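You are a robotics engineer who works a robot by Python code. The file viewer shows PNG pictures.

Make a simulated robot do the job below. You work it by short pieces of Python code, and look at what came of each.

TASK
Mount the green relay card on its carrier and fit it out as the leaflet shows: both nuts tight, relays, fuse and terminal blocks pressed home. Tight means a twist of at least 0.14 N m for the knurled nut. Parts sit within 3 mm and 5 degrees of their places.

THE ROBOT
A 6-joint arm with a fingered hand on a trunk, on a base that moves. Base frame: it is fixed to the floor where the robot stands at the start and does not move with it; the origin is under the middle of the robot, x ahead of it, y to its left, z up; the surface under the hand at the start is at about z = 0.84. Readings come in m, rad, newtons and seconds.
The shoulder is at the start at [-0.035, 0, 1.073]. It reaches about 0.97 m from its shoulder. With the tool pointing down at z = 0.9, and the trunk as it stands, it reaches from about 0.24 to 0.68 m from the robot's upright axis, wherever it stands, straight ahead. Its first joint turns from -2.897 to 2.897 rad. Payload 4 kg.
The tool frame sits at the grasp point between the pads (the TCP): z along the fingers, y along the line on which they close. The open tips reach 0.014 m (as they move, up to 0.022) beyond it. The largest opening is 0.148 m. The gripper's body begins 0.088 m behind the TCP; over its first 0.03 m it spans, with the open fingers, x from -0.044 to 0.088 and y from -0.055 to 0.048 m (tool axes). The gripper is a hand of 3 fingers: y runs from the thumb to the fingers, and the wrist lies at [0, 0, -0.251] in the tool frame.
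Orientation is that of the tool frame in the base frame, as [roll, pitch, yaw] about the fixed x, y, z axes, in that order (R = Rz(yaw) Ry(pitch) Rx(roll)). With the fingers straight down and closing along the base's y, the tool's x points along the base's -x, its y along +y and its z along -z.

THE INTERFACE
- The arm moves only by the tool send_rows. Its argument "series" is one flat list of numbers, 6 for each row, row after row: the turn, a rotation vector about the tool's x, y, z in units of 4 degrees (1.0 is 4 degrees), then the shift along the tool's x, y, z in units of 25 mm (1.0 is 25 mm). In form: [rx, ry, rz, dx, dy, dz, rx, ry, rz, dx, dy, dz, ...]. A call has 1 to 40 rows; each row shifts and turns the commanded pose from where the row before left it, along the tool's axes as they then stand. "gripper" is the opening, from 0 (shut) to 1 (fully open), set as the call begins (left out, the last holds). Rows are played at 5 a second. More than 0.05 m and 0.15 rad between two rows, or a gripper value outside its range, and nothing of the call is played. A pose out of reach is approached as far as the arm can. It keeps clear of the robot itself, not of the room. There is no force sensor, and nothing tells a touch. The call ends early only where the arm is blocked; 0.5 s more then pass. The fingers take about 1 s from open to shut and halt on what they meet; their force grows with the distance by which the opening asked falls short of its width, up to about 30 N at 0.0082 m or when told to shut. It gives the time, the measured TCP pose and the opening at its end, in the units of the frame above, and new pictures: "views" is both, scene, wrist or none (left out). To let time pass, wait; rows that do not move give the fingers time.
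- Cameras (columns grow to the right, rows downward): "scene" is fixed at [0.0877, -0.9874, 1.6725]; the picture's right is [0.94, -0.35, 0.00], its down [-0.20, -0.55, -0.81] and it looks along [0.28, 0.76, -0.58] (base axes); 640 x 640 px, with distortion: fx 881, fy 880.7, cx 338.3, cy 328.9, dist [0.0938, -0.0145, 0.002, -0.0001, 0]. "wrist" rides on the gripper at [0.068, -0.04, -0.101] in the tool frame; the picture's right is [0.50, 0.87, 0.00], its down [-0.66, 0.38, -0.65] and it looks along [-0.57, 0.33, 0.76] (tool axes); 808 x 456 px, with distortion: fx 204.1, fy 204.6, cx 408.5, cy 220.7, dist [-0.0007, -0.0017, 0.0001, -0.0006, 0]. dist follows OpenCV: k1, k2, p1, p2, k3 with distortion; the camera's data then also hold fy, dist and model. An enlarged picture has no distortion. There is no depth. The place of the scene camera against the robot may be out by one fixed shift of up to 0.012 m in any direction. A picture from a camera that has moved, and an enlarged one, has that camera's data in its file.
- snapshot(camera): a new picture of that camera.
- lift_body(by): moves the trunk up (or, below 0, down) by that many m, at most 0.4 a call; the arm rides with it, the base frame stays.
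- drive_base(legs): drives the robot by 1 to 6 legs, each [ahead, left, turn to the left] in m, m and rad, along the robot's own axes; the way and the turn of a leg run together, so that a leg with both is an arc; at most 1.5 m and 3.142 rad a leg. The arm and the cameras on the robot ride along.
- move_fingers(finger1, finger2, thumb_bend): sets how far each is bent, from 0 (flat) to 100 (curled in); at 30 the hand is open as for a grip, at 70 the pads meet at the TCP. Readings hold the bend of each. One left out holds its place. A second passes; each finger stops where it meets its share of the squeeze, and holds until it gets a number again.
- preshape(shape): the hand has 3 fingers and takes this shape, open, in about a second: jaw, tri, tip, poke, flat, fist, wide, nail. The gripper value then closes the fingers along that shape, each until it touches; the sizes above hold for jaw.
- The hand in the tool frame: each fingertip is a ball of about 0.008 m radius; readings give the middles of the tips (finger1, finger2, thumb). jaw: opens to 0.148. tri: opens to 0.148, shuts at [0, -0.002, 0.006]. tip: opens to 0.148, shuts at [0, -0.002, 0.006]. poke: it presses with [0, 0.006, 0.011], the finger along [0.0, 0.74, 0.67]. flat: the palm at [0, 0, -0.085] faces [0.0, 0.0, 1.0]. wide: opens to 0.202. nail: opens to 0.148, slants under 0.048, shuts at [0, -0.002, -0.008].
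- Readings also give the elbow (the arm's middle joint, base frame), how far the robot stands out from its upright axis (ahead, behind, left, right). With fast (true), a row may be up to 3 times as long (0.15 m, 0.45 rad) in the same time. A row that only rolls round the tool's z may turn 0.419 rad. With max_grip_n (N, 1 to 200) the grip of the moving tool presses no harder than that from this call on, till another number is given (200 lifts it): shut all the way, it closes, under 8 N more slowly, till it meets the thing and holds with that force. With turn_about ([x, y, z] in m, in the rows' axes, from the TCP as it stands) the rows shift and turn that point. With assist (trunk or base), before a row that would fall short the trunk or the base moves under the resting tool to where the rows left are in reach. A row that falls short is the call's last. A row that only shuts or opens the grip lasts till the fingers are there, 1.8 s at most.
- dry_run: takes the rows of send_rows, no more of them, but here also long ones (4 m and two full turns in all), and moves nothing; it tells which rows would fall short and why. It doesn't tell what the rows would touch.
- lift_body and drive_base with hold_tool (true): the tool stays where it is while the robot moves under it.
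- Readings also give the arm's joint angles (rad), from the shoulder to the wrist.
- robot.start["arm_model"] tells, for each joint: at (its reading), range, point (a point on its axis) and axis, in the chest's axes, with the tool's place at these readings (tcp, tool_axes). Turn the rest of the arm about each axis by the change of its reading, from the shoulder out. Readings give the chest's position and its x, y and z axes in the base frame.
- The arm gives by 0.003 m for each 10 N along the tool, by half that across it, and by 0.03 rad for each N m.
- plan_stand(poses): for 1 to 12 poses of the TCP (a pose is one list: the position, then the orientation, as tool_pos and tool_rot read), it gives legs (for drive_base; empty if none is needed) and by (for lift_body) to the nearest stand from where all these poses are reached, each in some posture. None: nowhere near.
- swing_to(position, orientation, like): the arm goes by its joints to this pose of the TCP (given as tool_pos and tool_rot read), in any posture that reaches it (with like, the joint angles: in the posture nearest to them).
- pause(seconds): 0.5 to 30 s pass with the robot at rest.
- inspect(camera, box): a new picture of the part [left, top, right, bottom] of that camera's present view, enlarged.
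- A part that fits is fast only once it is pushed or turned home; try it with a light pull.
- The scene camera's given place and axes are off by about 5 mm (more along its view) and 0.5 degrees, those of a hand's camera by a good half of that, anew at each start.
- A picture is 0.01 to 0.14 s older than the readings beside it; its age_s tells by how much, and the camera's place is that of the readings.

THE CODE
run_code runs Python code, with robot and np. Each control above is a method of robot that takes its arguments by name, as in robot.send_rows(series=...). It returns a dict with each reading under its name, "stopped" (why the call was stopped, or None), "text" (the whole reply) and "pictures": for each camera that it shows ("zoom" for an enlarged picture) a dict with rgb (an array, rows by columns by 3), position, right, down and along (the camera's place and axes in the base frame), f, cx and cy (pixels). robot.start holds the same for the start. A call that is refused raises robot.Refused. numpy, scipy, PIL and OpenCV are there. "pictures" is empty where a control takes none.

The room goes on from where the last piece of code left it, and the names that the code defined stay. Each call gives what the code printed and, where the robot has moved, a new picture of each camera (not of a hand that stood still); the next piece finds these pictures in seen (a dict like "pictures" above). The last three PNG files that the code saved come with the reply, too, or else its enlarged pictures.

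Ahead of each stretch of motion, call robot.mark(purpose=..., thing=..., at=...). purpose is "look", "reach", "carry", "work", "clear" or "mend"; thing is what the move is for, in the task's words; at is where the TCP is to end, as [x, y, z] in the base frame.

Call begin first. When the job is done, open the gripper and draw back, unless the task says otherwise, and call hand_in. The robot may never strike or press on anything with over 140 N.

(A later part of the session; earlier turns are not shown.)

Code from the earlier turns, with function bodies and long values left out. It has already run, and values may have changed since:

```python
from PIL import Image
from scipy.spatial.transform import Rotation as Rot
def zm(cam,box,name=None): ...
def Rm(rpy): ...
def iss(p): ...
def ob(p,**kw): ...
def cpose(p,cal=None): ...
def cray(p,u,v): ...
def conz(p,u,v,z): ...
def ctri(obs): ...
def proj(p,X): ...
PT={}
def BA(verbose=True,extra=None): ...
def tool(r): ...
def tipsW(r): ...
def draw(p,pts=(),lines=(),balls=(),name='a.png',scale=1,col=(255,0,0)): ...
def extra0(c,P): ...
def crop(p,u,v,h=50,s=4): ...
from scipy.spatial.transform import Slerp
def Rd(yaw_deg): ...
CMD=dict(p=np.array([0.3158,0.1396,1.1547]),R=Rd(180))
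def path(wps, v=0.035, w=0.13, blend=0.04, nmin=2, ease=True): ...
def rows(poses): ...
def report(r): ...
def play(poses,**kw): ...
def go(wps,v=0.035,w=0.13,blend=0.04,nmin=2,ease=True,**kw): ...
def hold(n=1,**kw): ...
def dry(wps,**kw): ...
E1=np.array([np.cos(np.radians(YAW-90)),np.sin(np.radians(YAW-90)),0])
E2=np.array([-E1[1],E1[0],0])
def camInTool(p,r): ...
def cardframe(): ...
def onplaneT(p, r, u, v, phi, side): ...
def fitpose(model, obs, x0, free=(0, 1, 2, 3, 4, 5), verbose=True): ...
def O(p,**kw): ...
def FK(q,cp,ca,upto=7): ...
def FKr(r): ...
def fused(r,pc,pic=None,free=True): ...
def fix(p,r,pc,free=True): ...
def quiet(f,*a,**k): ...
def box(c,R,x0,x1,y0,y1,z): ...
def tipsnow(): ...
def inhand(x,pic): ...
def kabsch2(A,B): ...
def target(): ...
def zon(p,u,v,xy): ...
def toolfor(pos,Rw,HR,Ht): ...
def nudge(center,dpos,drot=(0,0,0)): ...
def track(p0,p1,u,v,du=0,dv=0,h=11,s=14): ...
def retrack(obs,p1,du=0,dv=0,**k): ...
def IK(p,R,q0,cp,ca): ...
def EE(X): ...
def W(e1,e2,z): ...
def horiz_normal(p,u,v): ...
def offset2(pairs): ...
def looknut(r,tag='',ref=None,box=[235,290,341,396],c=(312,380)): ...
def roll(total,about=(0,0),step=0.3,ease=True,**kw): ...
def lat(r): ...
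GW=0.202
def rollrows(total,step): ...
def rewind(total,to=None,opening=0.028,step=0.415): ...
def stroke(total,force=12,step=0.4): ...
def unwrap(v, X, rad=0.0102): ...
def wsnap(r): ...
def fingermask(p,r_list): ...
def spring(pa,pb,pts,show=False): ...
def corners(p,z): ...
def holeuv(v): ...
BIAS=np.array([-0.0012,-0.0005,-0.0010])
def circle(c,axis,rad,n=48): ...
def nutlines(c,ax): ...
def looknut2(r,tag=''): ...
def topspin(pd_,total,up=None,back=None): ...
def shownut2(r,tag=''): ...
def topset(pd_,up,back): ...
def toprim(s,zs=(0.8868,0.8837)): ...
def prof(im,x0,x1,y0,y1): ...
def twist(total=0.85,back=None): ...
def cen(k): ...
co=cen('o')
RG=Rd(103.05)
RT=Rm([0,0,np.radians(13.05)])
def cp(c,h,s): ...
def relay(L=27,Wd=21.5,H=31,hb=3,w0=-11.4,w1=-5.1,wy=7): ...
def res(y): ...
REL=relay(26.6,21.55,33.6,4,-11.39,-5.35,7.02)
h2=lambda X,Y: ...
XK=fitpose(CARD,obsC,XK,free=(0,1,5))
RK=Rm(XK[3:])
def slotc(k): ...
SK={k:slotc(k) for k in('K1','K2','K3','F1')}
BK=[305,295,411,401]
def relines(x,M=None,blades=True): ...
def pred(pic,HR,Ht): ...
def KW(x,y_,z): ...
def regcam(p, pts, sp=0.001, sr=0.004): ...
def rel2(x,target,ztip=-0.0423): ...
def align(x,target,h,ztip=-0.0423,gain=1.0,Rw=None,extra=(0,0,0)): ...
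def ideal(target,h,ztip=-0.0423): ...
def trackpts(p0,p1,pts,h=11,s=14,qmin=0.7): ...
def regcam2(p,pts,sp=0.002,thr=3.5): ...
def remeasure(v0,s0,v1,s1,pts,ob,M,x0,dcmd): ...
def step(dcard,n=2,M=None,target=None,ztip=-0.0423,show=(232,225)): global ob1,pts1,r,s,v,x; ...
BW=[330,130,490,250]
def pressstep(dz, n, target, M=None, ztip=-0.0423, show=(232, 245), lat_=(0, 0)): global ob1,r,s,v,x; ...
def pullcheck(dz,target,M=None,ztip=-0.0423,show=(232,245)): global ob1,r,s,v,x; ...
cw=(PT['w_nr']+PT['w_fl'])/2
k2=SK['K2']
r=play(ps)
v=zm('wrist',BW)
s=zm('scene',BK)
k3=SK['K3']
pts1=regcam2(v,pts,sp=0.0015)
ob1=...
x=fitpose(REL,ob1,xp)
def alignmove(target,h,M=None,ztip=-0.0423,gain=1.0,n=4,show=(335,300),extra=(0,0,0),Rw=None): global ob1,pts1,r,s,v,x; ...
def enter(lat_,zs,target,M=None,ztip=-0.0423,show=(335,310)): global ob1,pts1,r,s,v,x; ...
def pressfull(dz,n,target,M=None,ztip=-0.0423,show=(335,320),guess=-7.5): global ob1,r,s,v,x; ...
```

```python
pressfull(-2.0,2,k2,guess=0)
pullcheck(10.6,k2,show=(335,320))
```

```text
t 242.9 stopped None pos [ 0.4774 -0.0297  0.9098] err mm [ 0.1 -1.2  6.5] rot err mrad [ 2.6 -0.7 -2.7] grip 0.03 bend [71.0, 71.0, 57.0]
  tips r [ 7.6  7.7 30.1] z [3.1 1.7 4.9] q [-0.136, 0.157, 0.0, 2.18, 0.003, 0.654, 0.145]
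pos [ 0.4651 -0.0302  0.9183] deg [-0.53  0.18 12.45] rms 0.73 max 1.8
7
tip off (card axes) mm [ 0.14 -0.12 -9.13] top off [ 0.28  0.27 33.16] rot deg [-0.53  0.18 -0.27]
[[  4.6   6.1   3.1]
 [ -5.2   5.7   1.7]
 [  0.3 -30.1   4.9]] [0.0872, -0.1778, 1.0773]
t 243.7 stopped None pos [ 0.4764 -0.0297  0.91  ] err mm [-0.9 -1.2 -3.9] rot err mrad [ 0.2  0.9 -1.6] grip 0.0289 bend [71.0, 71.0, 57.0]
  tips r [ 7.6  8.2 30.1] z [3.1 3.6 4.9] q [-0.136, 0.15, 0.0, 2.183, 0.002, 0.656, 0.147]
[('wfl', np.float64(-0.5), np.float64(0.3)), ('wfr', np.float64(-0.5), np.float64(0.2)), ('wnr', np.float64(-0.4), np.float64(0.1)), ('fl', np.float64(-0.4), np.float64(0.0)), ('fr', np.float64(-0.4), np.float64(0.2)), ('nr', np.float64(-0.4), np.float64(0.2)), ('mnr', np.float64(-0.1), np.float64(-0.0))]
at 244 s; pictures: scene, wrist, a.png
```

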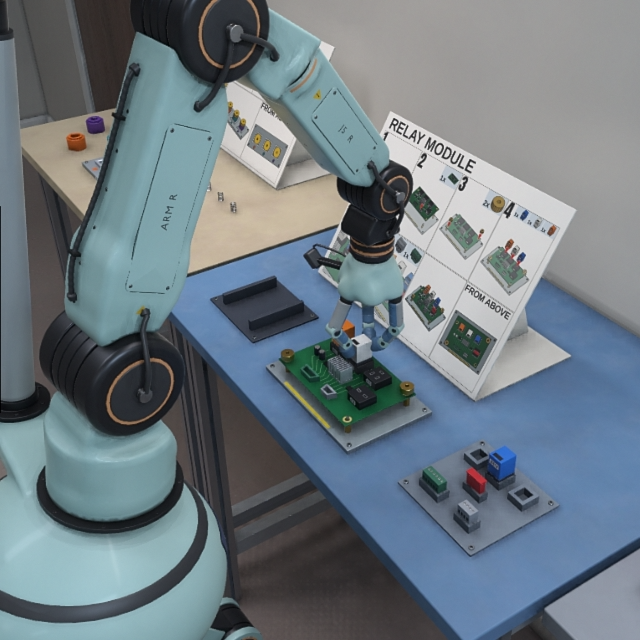

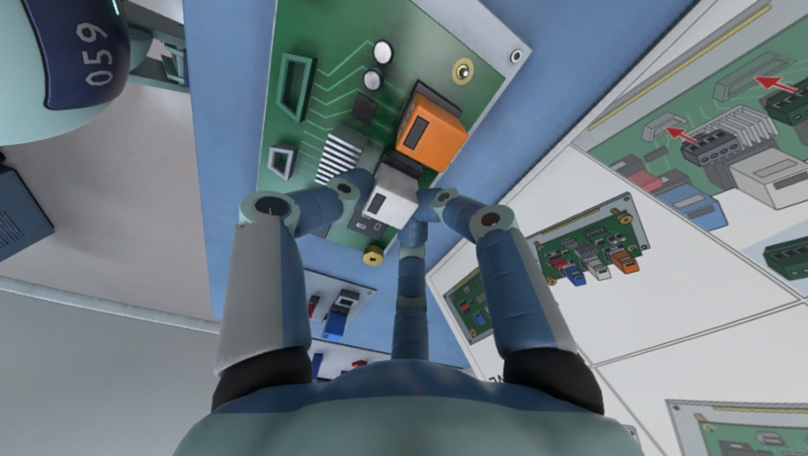

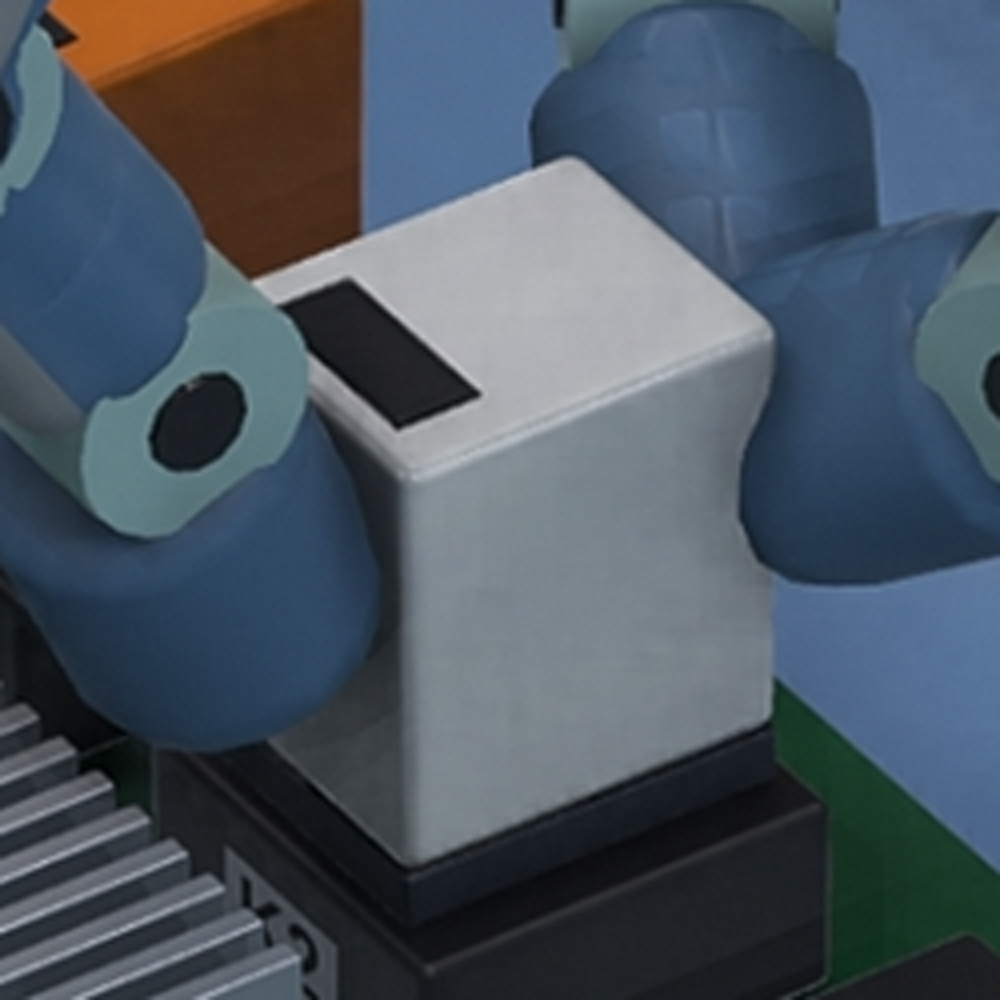

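```python
cb=(PT['b_nr']+PT['b_fl'])/2;cb[2]=0.8908
print(EE(cw),EE(cb),EE(co))
pgb=cb+0.014*E1+[0,0,-0.009+0.006]
B2=np.array([-0.0011,-0.0017,-0.0016])
robot.mark(purpose='clear',thing='white relay',at=list(CMD['p']+[0,0,0.035]))
p0=CMD['p'].copy();R0=CMD['R'].copy()
r=play([(p0,R0)]*2+[(p0+[0,0,0.005],R0)],gripper=0.062/GW)
robot.mark(purpose='reach',thing='blue relay',at=list(pgb))
tgt=pgb-B2
wps=[(p0+[0,0,0.044],R0),(tgt+[0,0,0.055]+0.01*E2,RG),(tgt+[0,0,0.023],RG)]
ps=path(wps,v=0.035,w=0.1,ease=True)
ps+=[(tgt+[0,0,z],RG) for z in (0.015,0.007,0.002,0)]
r=play(ps)
BT=[450,405,556,511]
v=zm('wrist',[300,110,516,290]);fix(v,r,CMD['p']);s=zm('scene',BT)
xb=np.r_[cb,0,0,np.radians(13.05)]
draw(v,lines=relines(xb),name='a.png');draw(s,lines=relines(xb),balls=[(t,0.008) for t in tipsW(r)],name='b.png')
print(EE(tool(r)[1]-pgb)*1000)
```

```text
[ 0.4789 -0.3615  0.8908] [ 0.4786 -0.4037  0.8908] [ 0.4786 -0.4456  0.8908]
t 245.8 stopped None pos [ 0.4766 -0.0304  0.9166] err mm [-0.7 -1.9 -2.3] rot err mrad [ 1.6 -0.9 -1.7] grip 0.0621 bend [53.0, 54.0, 53.0]
  tips r [39.4 38.4 38.9] z [5.4 5.6 6.4] q [-0.136, 0.136, 0.0, 2.183, 0.002, 0.67, 0.147]
t 249.3 stopped None pos [ 0.5703 -0.2815  0.8854] err mm [-1.8 -1.1 -4. ] rot err mrad [ 0.8  0.8 -4.6] grip 0.0621 bend [53.0, 53.0, 53.0]
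  tips r [39.4 38.4 38.9] z [5.4 5.6 6.4] q [0.487, 0.363, 0.0, 1.939, 0.126, 0.693, -0.572]
[-0.6  0.7 -2.4]
at 249 s; pictures: scene, wrist, a.png, b.png
```

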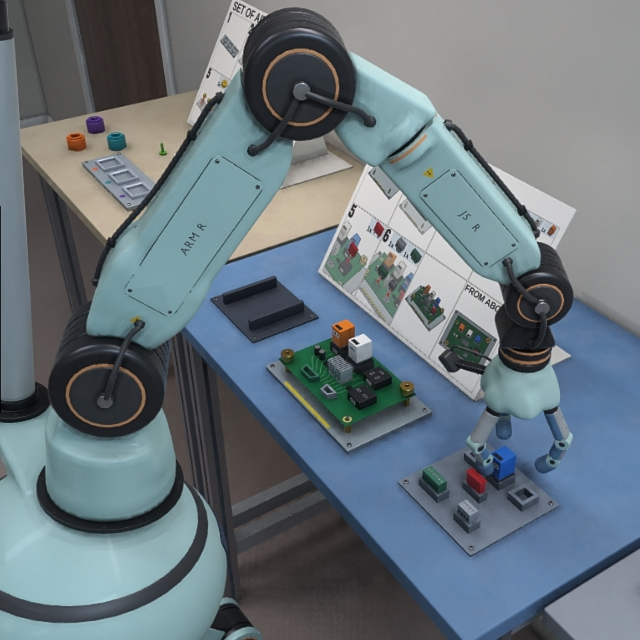

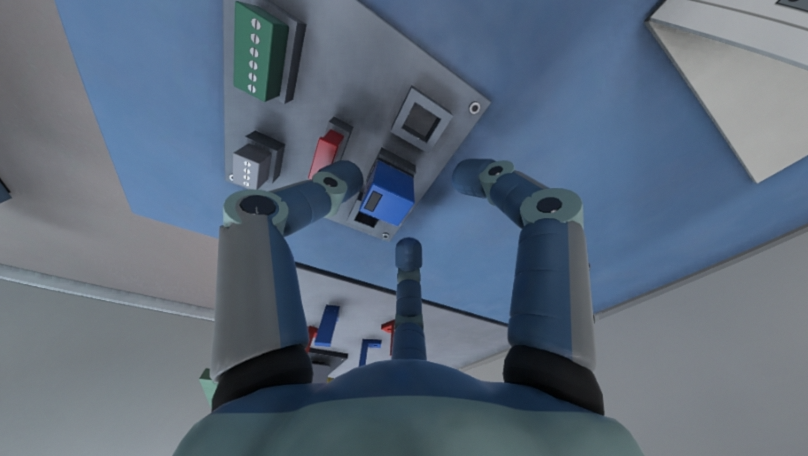

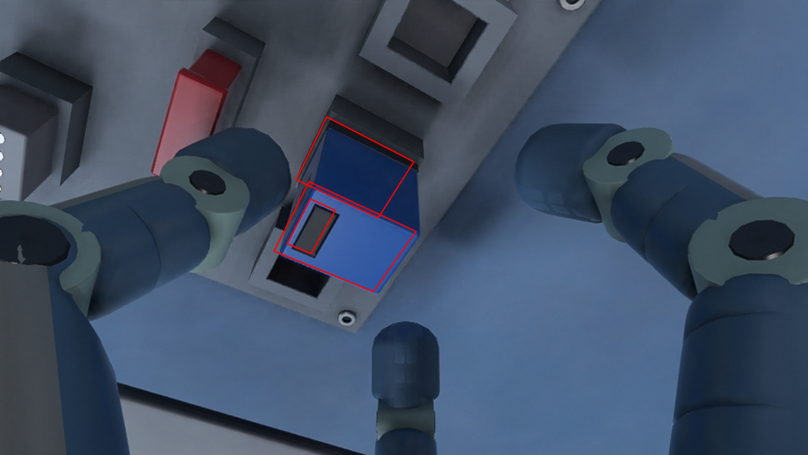

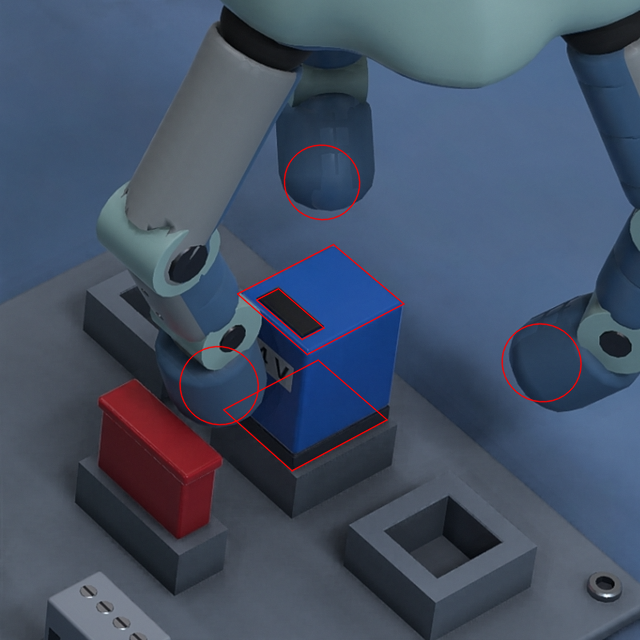

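```python
r=hold(1,gripper=0.0);r=hold(3);print(np.array(r['fingertips'])*1000,lat(r))
v=zm('wrist',BW);fix(v,r,CMD['p'],free=False);s=zm('scene',BT)
draw(v,lines=relines(xb),name='a.png');draw(s,lines=relines(xb),name='b.png')
```

```text
t 251.8 stopped None pos [ 0.5702 -0.2816  0.8856] err mm [-1.9 -1.2 -3.8] rot err mrad [ 1.3 -1.3 -4.6] grip 0.0283 bend [68.0, 69.0, 56.0]
  tips r [12.2  9.2 33.6] z [4.2 6.1 5.7] q [0.487, 0.363, 0.0, 1.939, 0.126, 0.693, -0.572]
t 252.6 stopped None pos [ 0.5701 -0.2815  0.8855] err mm [-2.  -1.1 -3.9] rot err mrad [ 0.8  0.8 -4.6] grip 0.0279 bend [71.0, 71.0, 56.0]
  tips r [ 7.6  7.6 31.5] z [4.  4.4 4.2] q [0.487, 0.363, 0.0, 1.939, 0.126, 0.693, -0.572]
[[  5.6   5.2   4. ]
 [ -6.    4.7   4.4]
 [  0.  -31.5   4.2]] [ 1.7 -1.1 -0. ]
at 253 s; pictures: scene, wrist, a.png, b.png
```

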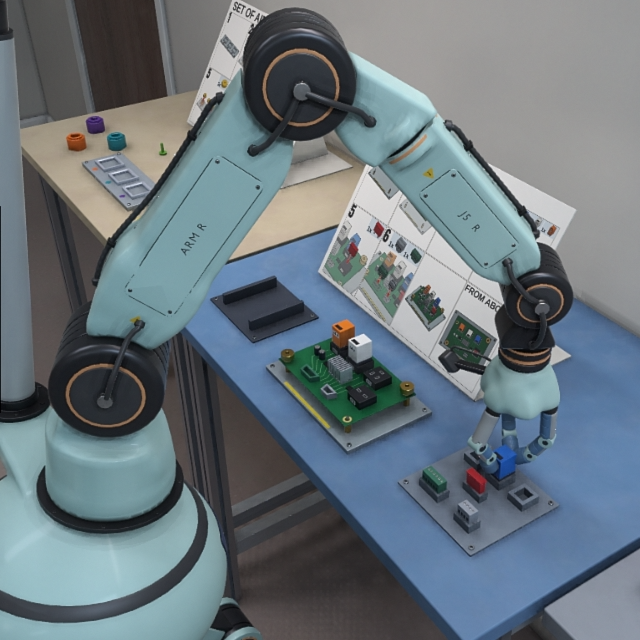

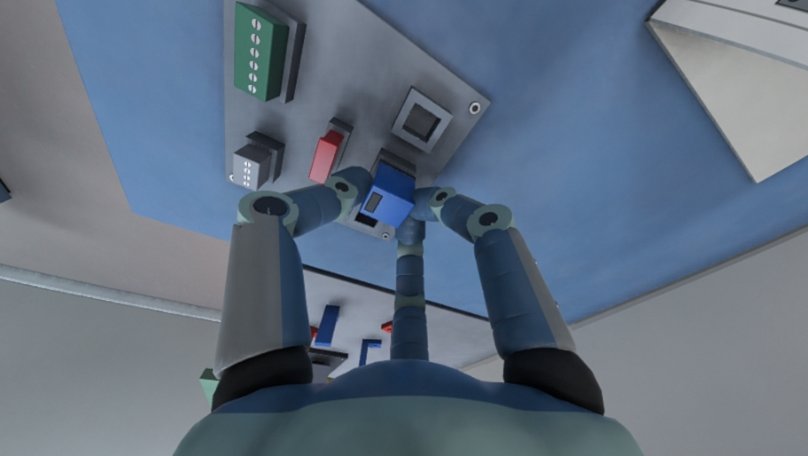

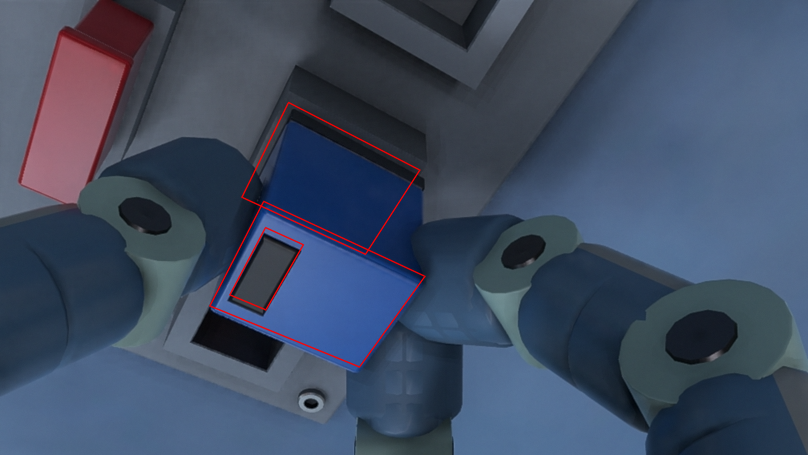

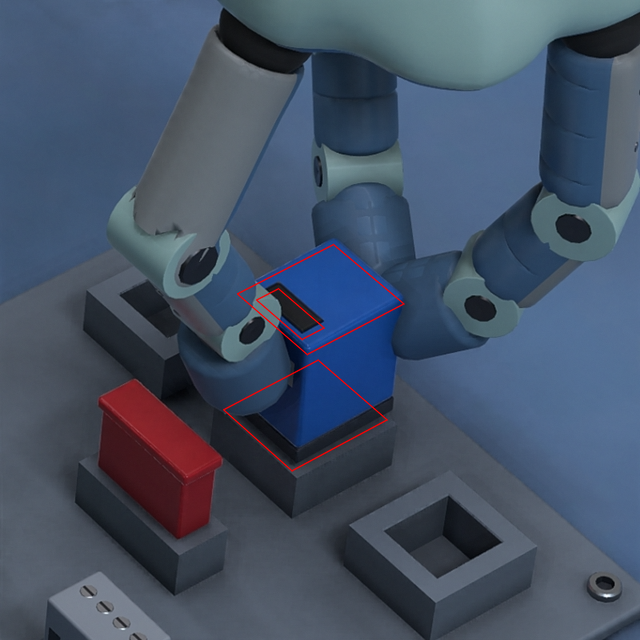

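```python
HRb=RG.T@RT@Rm([0,np.radians(-1.5),0]);Htb=np.array([0.0,-0.0135,-0.0060])
pt,Rt=toolfor(k3+[0,0,0.0423+0.008],RK,HRb,Htb)
robot.mark(purpose='carry',thing='blue relay',at=list(pt-[0,0,0.017]))
pt=pt-np.array([0.0005,-0.0005,-0.0018])
def carry(pt,Rt,lift=0.056,over=0.012,v=0.028,w=0.1):
    p0=CMD['p'].copy();R0=CMD['R'].copy()
    ps=[(p0+[0,0,z],R0) for z in (0.003,0.009,0.018)]
    CMD['p']=ps[-1][0]
    dirn=(pt-p0)*[1,1,0];dirn/=np.linalg.norm(dirn)
    ps+=path([(p0+[0,0,lift],R0),(pt+[0,0,over]-0.008*dirn,Rt),(pt,Rt)],v=v,w=w,blend=0.025)
    CMD['p']=p0
    return play(ps)
r=carry(pt,Rt);print(np.array(r['fingertips'])*1000)
BK=[325,315,431,421]
v=zm('wrist',BW);fix(v,r,CMD['p'],free=True);s=zm('scene',BK)
xp=pred(v,HRb,Htb)
Image.fromarray(v['rgb']).resize((1616,912),Image.BICUBIC).save('b.png');Image.fromarray(crop(s,320,250,125,4)).save('a.png')
```

```text
t 256.1 stopped None pos [ 0.4853 -0.0707  0.928 ] err mm [-2.  -0.7 -2.8] rot err mrad [ 1.5 -2.3  0.3] grip 0.0275 bend [71.0, 71.0, 56.0]
  tips r [ 7.6  7.6 31.5] z [4.  4.4 4.2] q [-0.037, 0.108, 0.0, 2.178, -0.007, 0.709, 0.049]
[[  5.6   5.2   4. ]
 [ -6.    4.7   4.4]
 [  0.  -31.5   4.2]]
at 256 s; pictures: scene, wrist, b.png, a.png
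```

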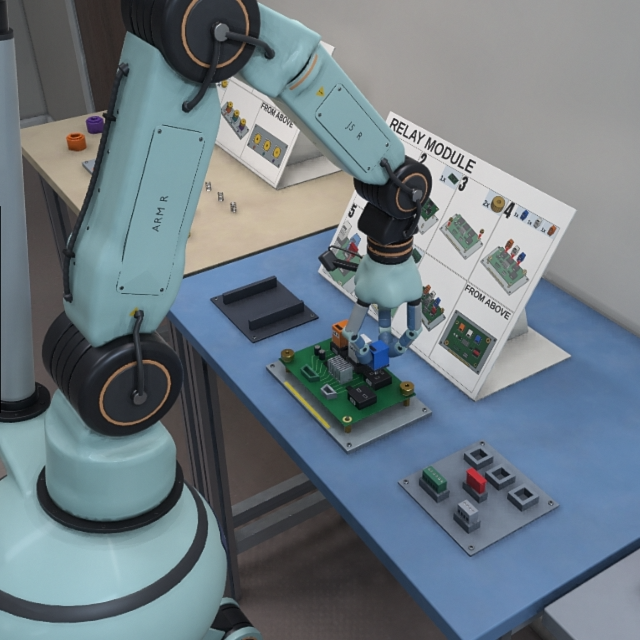

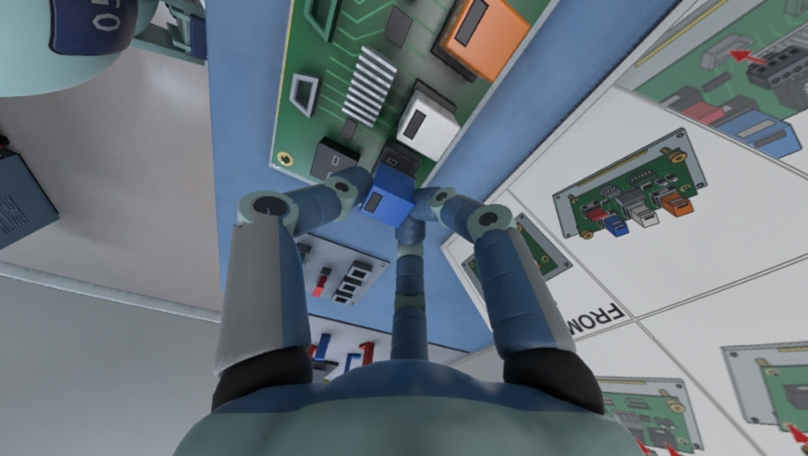

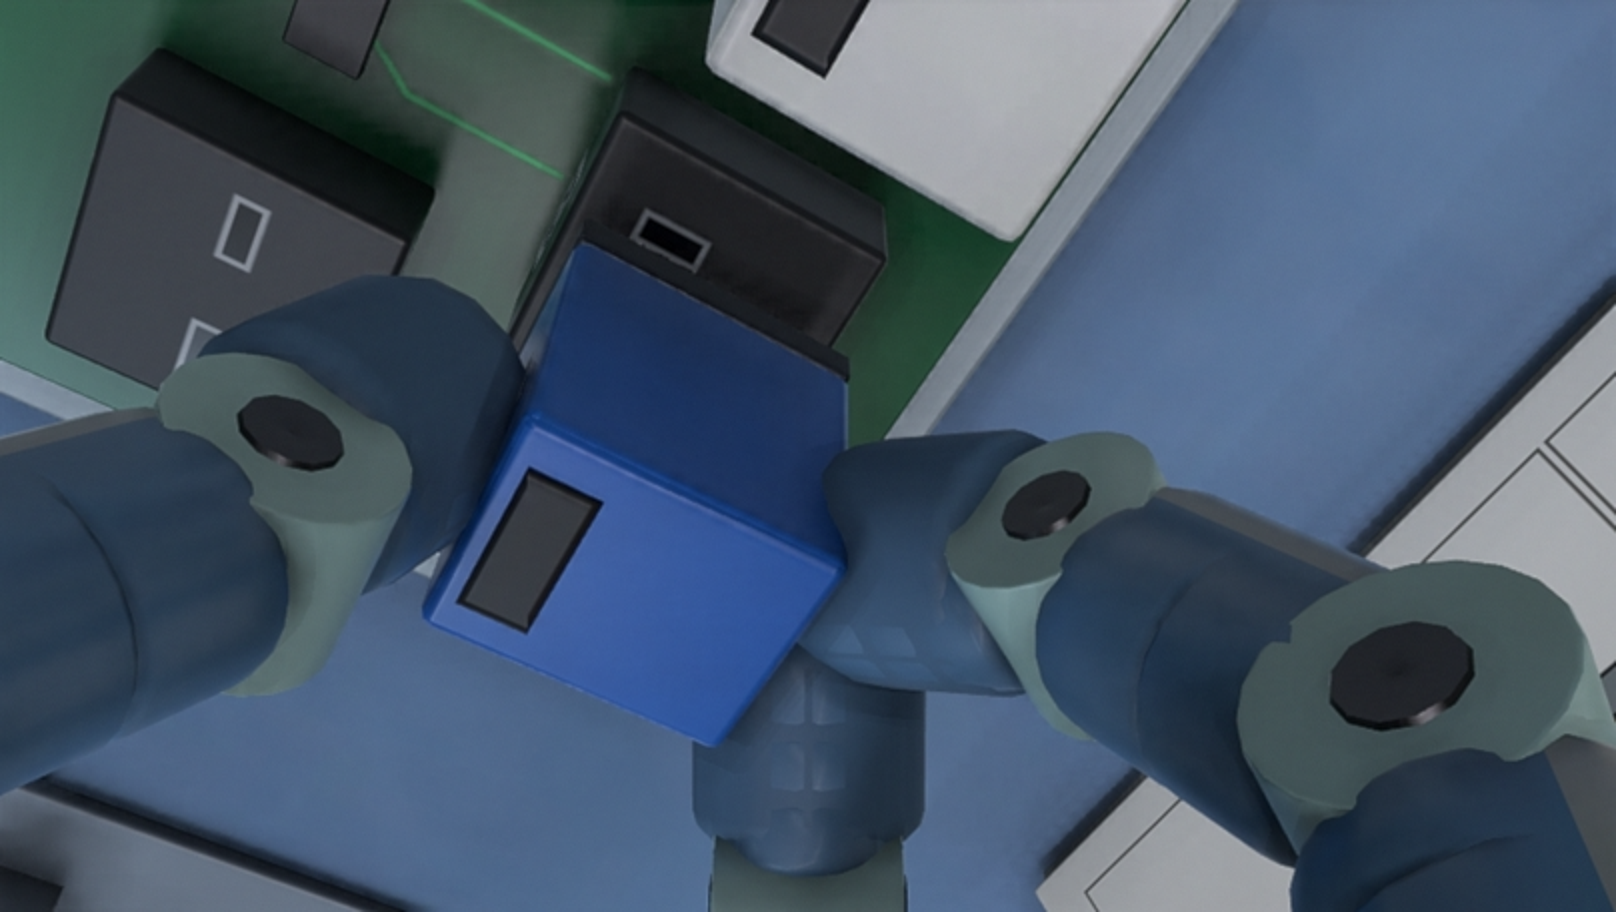

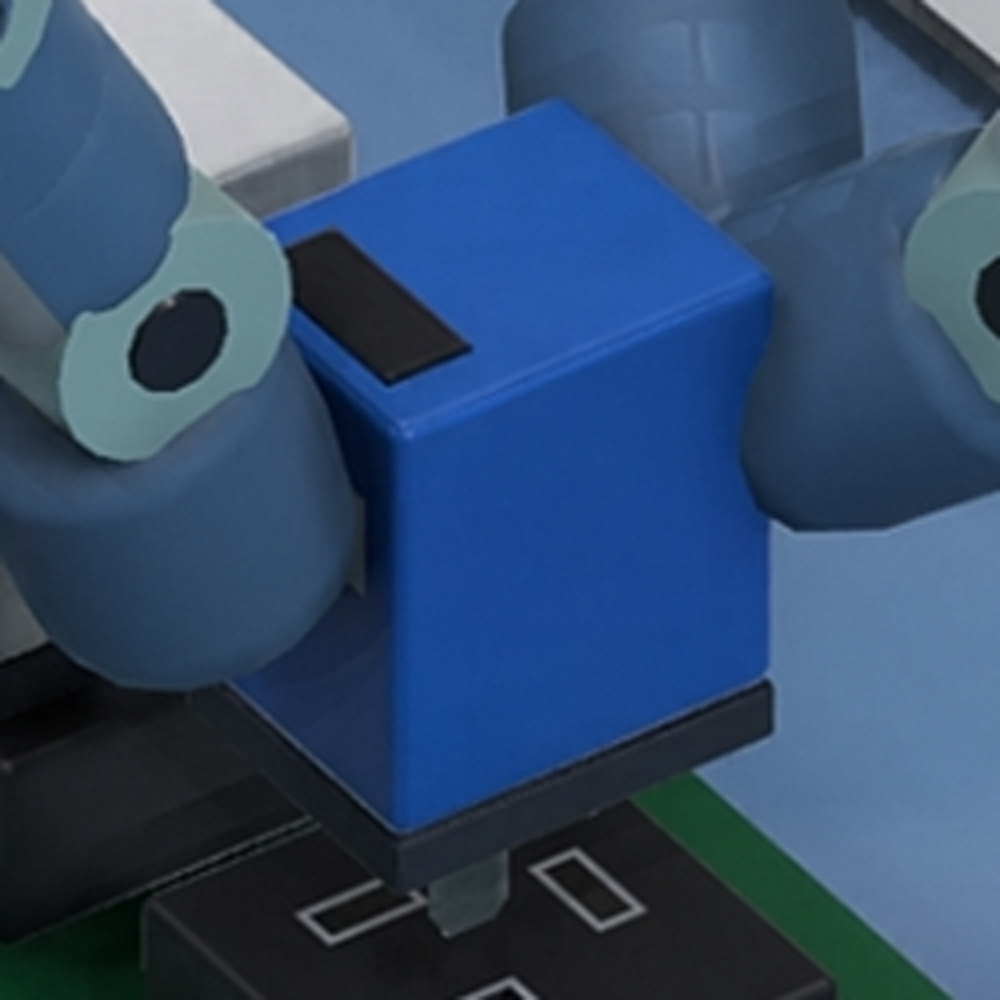

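```python
f1=SK['F1']
pts=[(k3+RK@[-0.005,0.00615,0],*h2(670.5,241)),(k3+RK@[-0.0146,0.0146,-0.0008],*h2(621,110)),(k3+RK@[0.0146,0.0146,-0.0008],*h2(887,261)),
 (f1+RK@[0,0.0076,0],*h2(242.5,233)),(f1+RK@[-0.0146,0.0146,-0.0008],*h2(112,94)),(f1+RK@[-0.0146,-0.0146,-0.0008],*h2(45,338)),
 (k2+RK@[-0.00535,-0.00702,0.0333],*h2(824,78))]
pts1=regcam2(v,pts,sp=0.0015)
fs=cp((320,250),125,4)
ob1=O(s,wfl=fs(335,228),wfr=fs(472,349),wnr=fs(390,385),fl=fs(558,94),fr=fs(775,276),nr=fs(401,437),bnr=fs(400,893),bfr=fs(775,730),mnr=fs(398,840),mfr=fs(773,679))\
 +O(v,wnl=h2(529,468),wfl=h2(604,503),wfr=h2(528,634),wnr=h2(457,603),nl=h2(532,414),fl=h2(847,567),fr=h2(714,748),nr=h2(421,620),mnl=h2(582,238),mfl=h2(848,381),bfl=h2(848,357))
x=fitpose(REL,ob1,xp);tip,Rx=rel2(x,k3)
print(proj(s,x[:3]+Rx@REL['tb']),fs(470,927))
```

```text
cam shift mm [-1.34  0.02 -1.7 ] mrad [-2.2  1.8  3.2] res [ 0.4 -0.9  0.1  1.3 -0.5 -0.6 -0.4  0.3  0.6 -0.1 -0.2  0.5 -0.  -0.3]
pos [ 0.4734 -0.0733  0.9347] deg [-0.31 -0.6  12.92] rms 1.04 max 3.1
tip off (card axes) mm [-0.88  0.21  7.27] top off [-1.33  0.43 49.57] rot deg [-0.31 -0.6   0.21]
[[311.79   355.0664]] (312.125, 356.375)
at 256 s; pictures: none, as the robot has not moved
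```

```python
def lower(lat_,dz,target,M=None,ztip=-0.0423,show=(320,275),n=4):
    global x,v,s,pts1,ob1,r
    dl=RK@np.array([lat_[0],lat_[1],0])/1000;v0,s0=v,s;p0=CMD['p'].copy()
    us=list(np.linspace(0,1,n)[1:])+[1]
    r=play([(p0+dl*min(1,1.5*u)+[0,0,u*dz/1000],CMD['R']) for u in us])
    v=zm('wrist',BW);fix(v,r,CMD['p'],free=True);s=zm('scene',BK)
    x,pts1,ob1=remeasure(v0,s0,v,s,pts1,ob1,M or REL,x,dl+[0,0,dz/1000]);rel2(x,target,ztip)
    Image.fromarray(crop(s,*show,125,4)).save('a.png')
lower((0.85,-0.2),-6.0,k3)
```

```text
t 256.9 stopped None pos [ 0.4879 -0.0708  0.9217] err mm [-0.3 -0.8 -3.1] rot err mrad [ 3.5 -1.9  0.3] grip 0.0275 bend [71.0, 71.0, 56.0]
  tips r [ 7.6  7.6 31.5] z [4.  4.4 4.2] q [-0.033, 0.122, 0.0, 2.182, -0.005, 0.691, 0.045]
cam shift mm [-1.95 -0.46 -2.06] mrad [-3.6  1.2  2.7] res [-0.   1.1 -0.3 -0.8 -0.3 -0.2  0.6 -0.1 -0.2  0.6  0.1 -0.4]
6 20 21
pos [ 0.4743 -0.0739  0.9283] deg [-0.11 -0.61 12.54] rms 1.07 max 3.0
tip off (card axes) mm [-0.1  -0.52  0.88] top off [-0.55 -0.43 43.17] rot deg [-0.12 -0.61 -0.18]
at 257 s; pictures: scene, wrist, a.png
```

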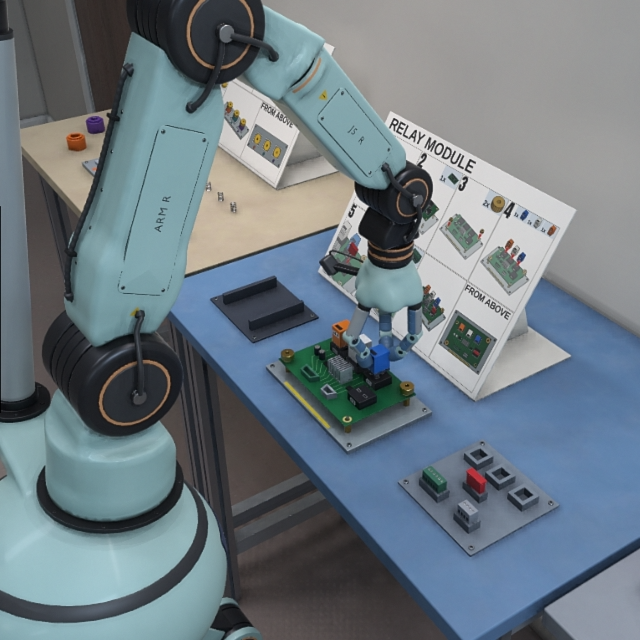

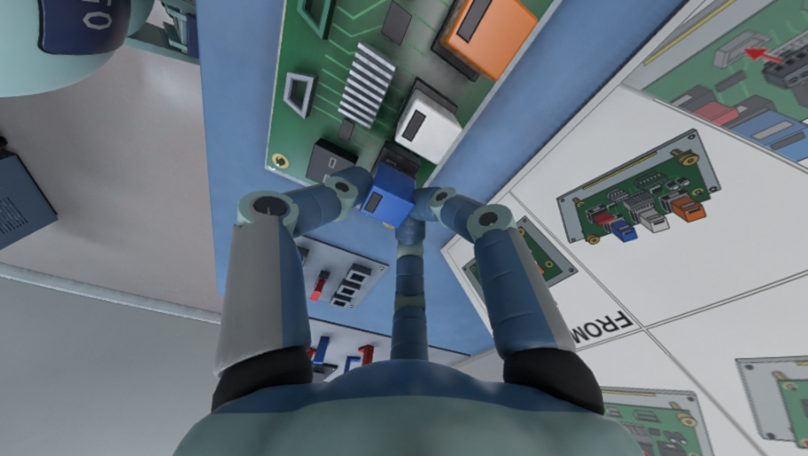

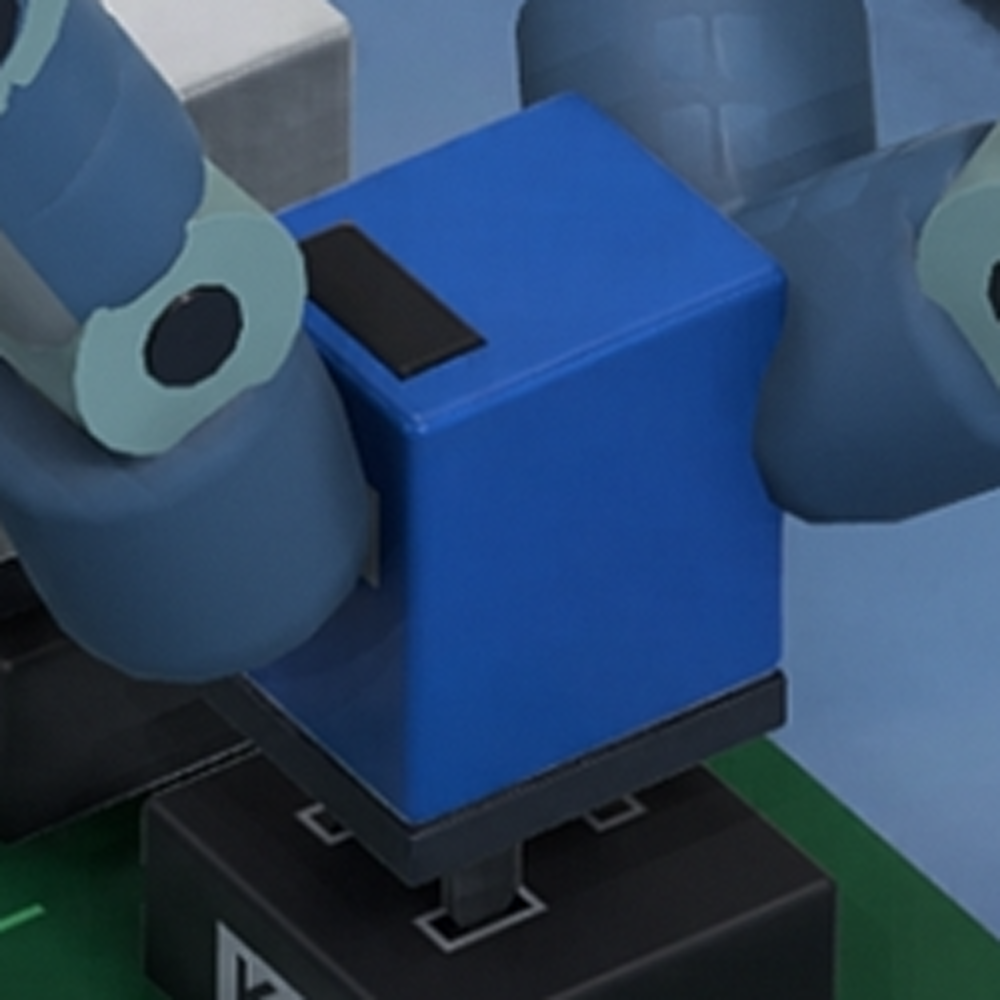

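```python
robot.mark(purpose='work',thing='blue relay',at=list(CMD['p']+BIAS-[0,0,0.0105]))
enter((0.1,0.4),(-0.7,-2.0,-3.8,-3.8),k3,show=(320,290))
```

```text
t 258.1 stopped None pos [ 0.4872 -0.0699  0.9183] err mm [-1.  -0.3 -2.7] rot err mrad [ 3.5 -1.9  0.3] grip 0.0278 bend [71.0, 71.0, 56.0]
  tips r [ 7.6  6.3 30.8] z [4.  4.5 5.2] q [-0.035, 0.129, 0.0, 2.183, -0.007, 0.682, 0.047]
cam shift mm [-0.95 -0.1  -0.53] mrad [-3.4  0.7  2.2] res [ 0.   1.2 -0.2 -0.7 -0.5  0.   0.3  0.2  0.2 -0.5]
5 19 20
pos [ 0.4745 -0.0734  0.9254] deg [-0.31 -0.65 12.51] rms 3.01 max 13.1
tip off (card axes) mm [ 0.22 -0.13 -1.96] top off [-0.26  0.09 40.34] rot deg [-0.31 -0.65 -0.21]
at 258 s; pictures: scene, wrist, a.png
```

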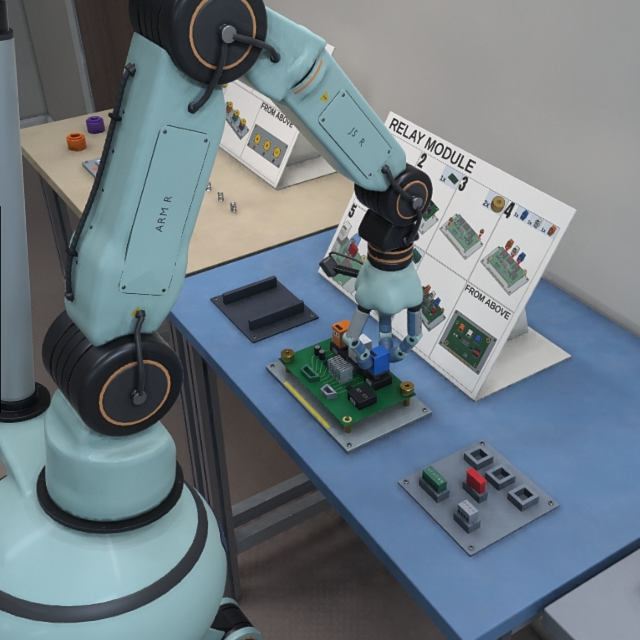

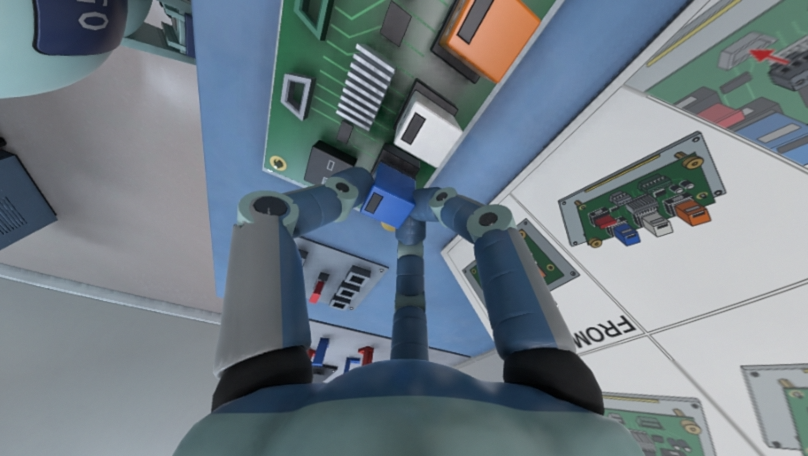

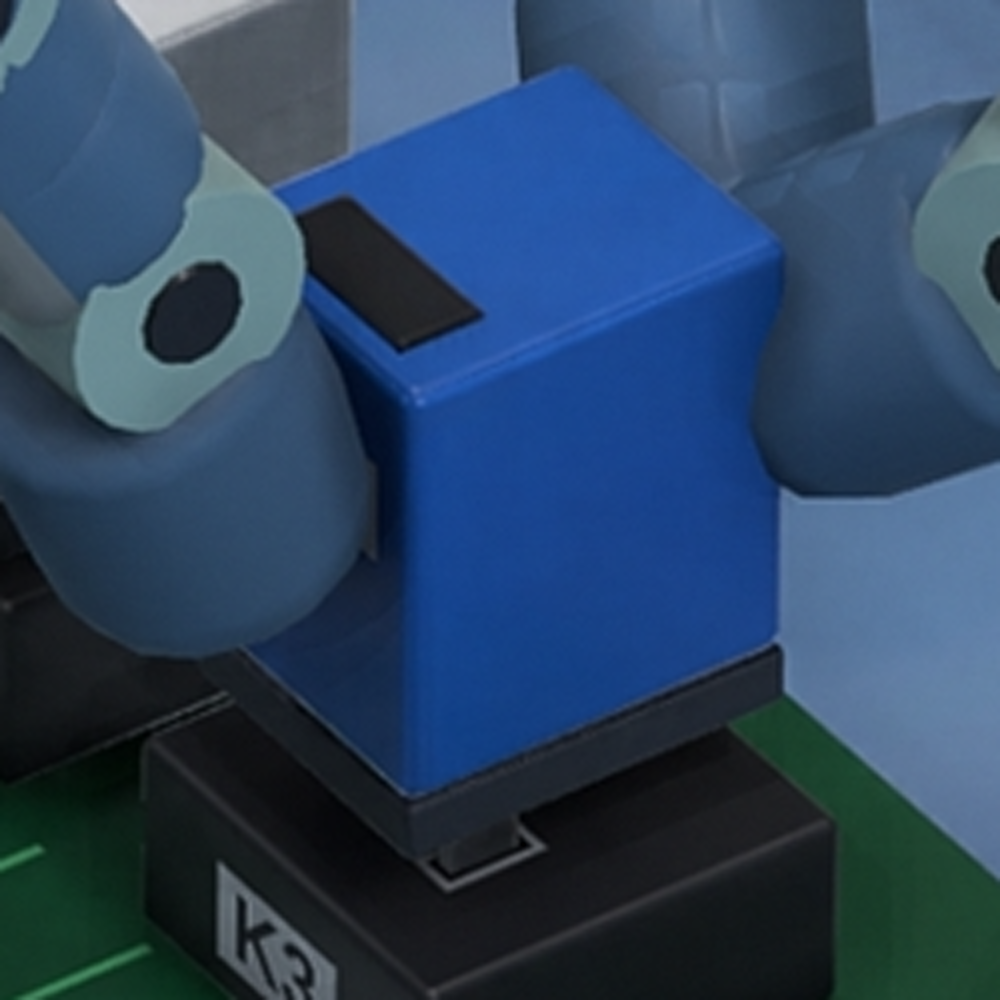

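```python
pressfull(-15.6,9,k3,show=(320,300),guess=-7.2)
```

```text
t 260.0 stopped None pos [ 0.4878 -0.071   0.9109] err mm [-0.4 -1.4  5.5] rot err mrad [ 1.1 -0.4  2.3] grip 0.0286 bend [71.0, 71.0, 56.0]
  tips r [ 6.5  6.3 30.8] z [2.4 4.5 5.2] q [-0.035, 0.15, 0.0, 2.185, -0.007, 0.661, 0.047]
pos [ 0.4745 -0.0734  0.9187] deg [-0.31 -0.65 12.51] rms 7.82 max 27.6
8
tip off (card axes) mm [ 0.22 -0.13 -8.71] top off [-0.26  0.09 33.59] rot deg [-0.31 -0.65 -0.21]
[[  4.1   5.    2.4]
 [ -4.3   4.6   4.5]
 [  0.2 -30.8   5.2]] [0.0881, -0.1773, 1.0774]
at 260 s; pictures: scene, wrist, a.png
```

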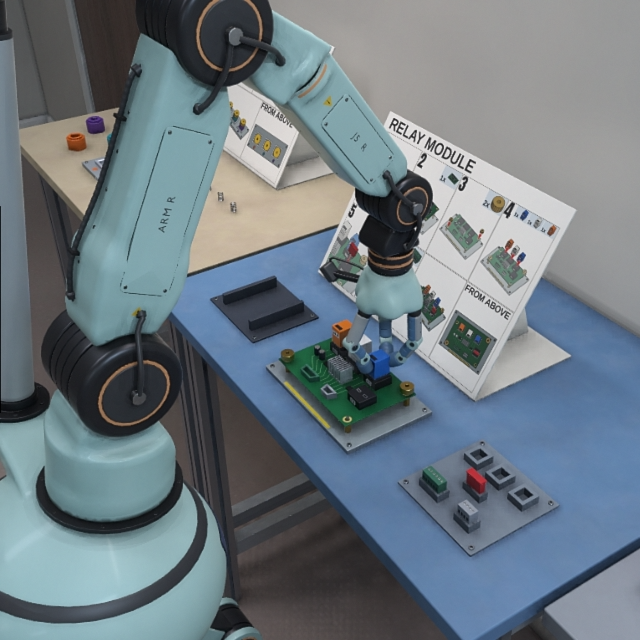

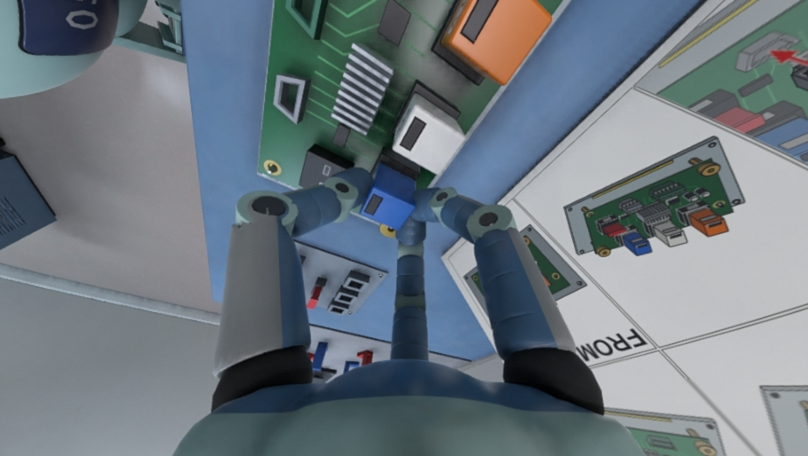

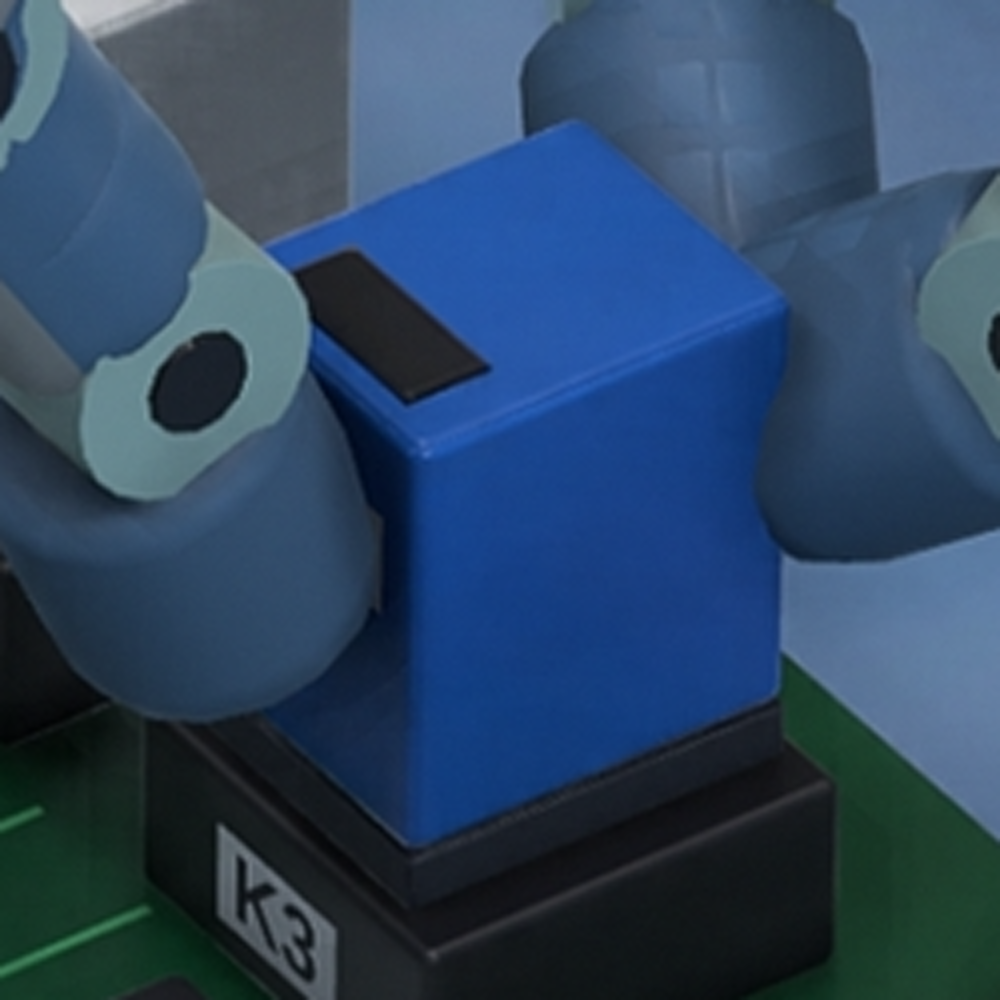

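```python
fs=cp((320,300),125,4)
ob1=O(s,wfl=fs(357,249),wfr=fs(492,369),wnr=fs(410,405),fl=fs(576,116),fr=fs(793,299),nr=fs(420,457),mnr=fs(413,855),mfr=fs(781,700))
x=fitpose(REL,ob1,np.r_[k3+[0,0,0.0333],XK[3:]],free=(2,));rel2(x,k3)
pressfull(-1.5,2,k3,show=(320,300),guess=0)
pullcheck(11.0,k3,show=(320,300))
```

```text
pos [ 0.4748 -0.0734  0.9184] deg [ 0.    0.   12.72] rms 0.57 max 0.8
tip off (card axes) mm [ 0.    0.   -8.99] top off [ 0.    0.   33.31] rot deg [0. 0. 0.]
t 260.5 stopped None pos [ 0.4878 -0.0711  0.9106] err mm [-0.4 -1.5  6.7] rot err mrad [3.1 0.1 0.3] grip 0.029 bend [71.0, 71.0, 56.0]
  tips r [ 6.5  6.3 30.8] z [2.4 4.5 5.2] q [-0.035, 0.152, 0.0, 2.183, -0.007, 0.661, 0.047]
pos [ 0.4748 -0.0734  0.9184] deg [ 0.    0.   12.72] rms 0.51 max 0.7
8
tip off (card axes) mm [ 0.    0.   -9.03] top off [ 0.    0.   33.27] rot deg [0. 0. 0.]
[[  4.1   5.    2.4]
 [ -4.3   4.6   4.5]
 [  0.2 -30.8   5.2]] [0.088, -0.1773, 1.0773]
t 261.6 stopped None pos [ 0.4871 -0.0706  0.9119] err mm [-1.1 -1.  -3. ] rot err mrad [ 3.5 -1.9  0.3] grip 0.0285 bend [71.0, 71.0, 56.0]
  tips r [ 6.7  6.3 31.8] z [4.  4.5 5.3] q [-0.035, 0.143, 0.0, 2.189, -0.007, 0.661, 0.047]
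[('wfl', np.float64(-0.5), np.float64(0.1)), ('wfr', np.float64(-0.4), np.float64(0.1)), ('wnr', np.float64(-0.4), np.float64(0.2)), ('fl', np.float64(-0.6), np.float64(0.3)), ('fr', np.float64(-1.0), np.float64(0.3)), ('nr', np.float64(-0.5), np.float64(0.2)), ('mnr', np.float64(-0.2), np.float64(0.1)), ('mfr', np.float64(-0.1), np.float64(-0.1))]
at 262 s; pictures: scene, wrist, a.png
```

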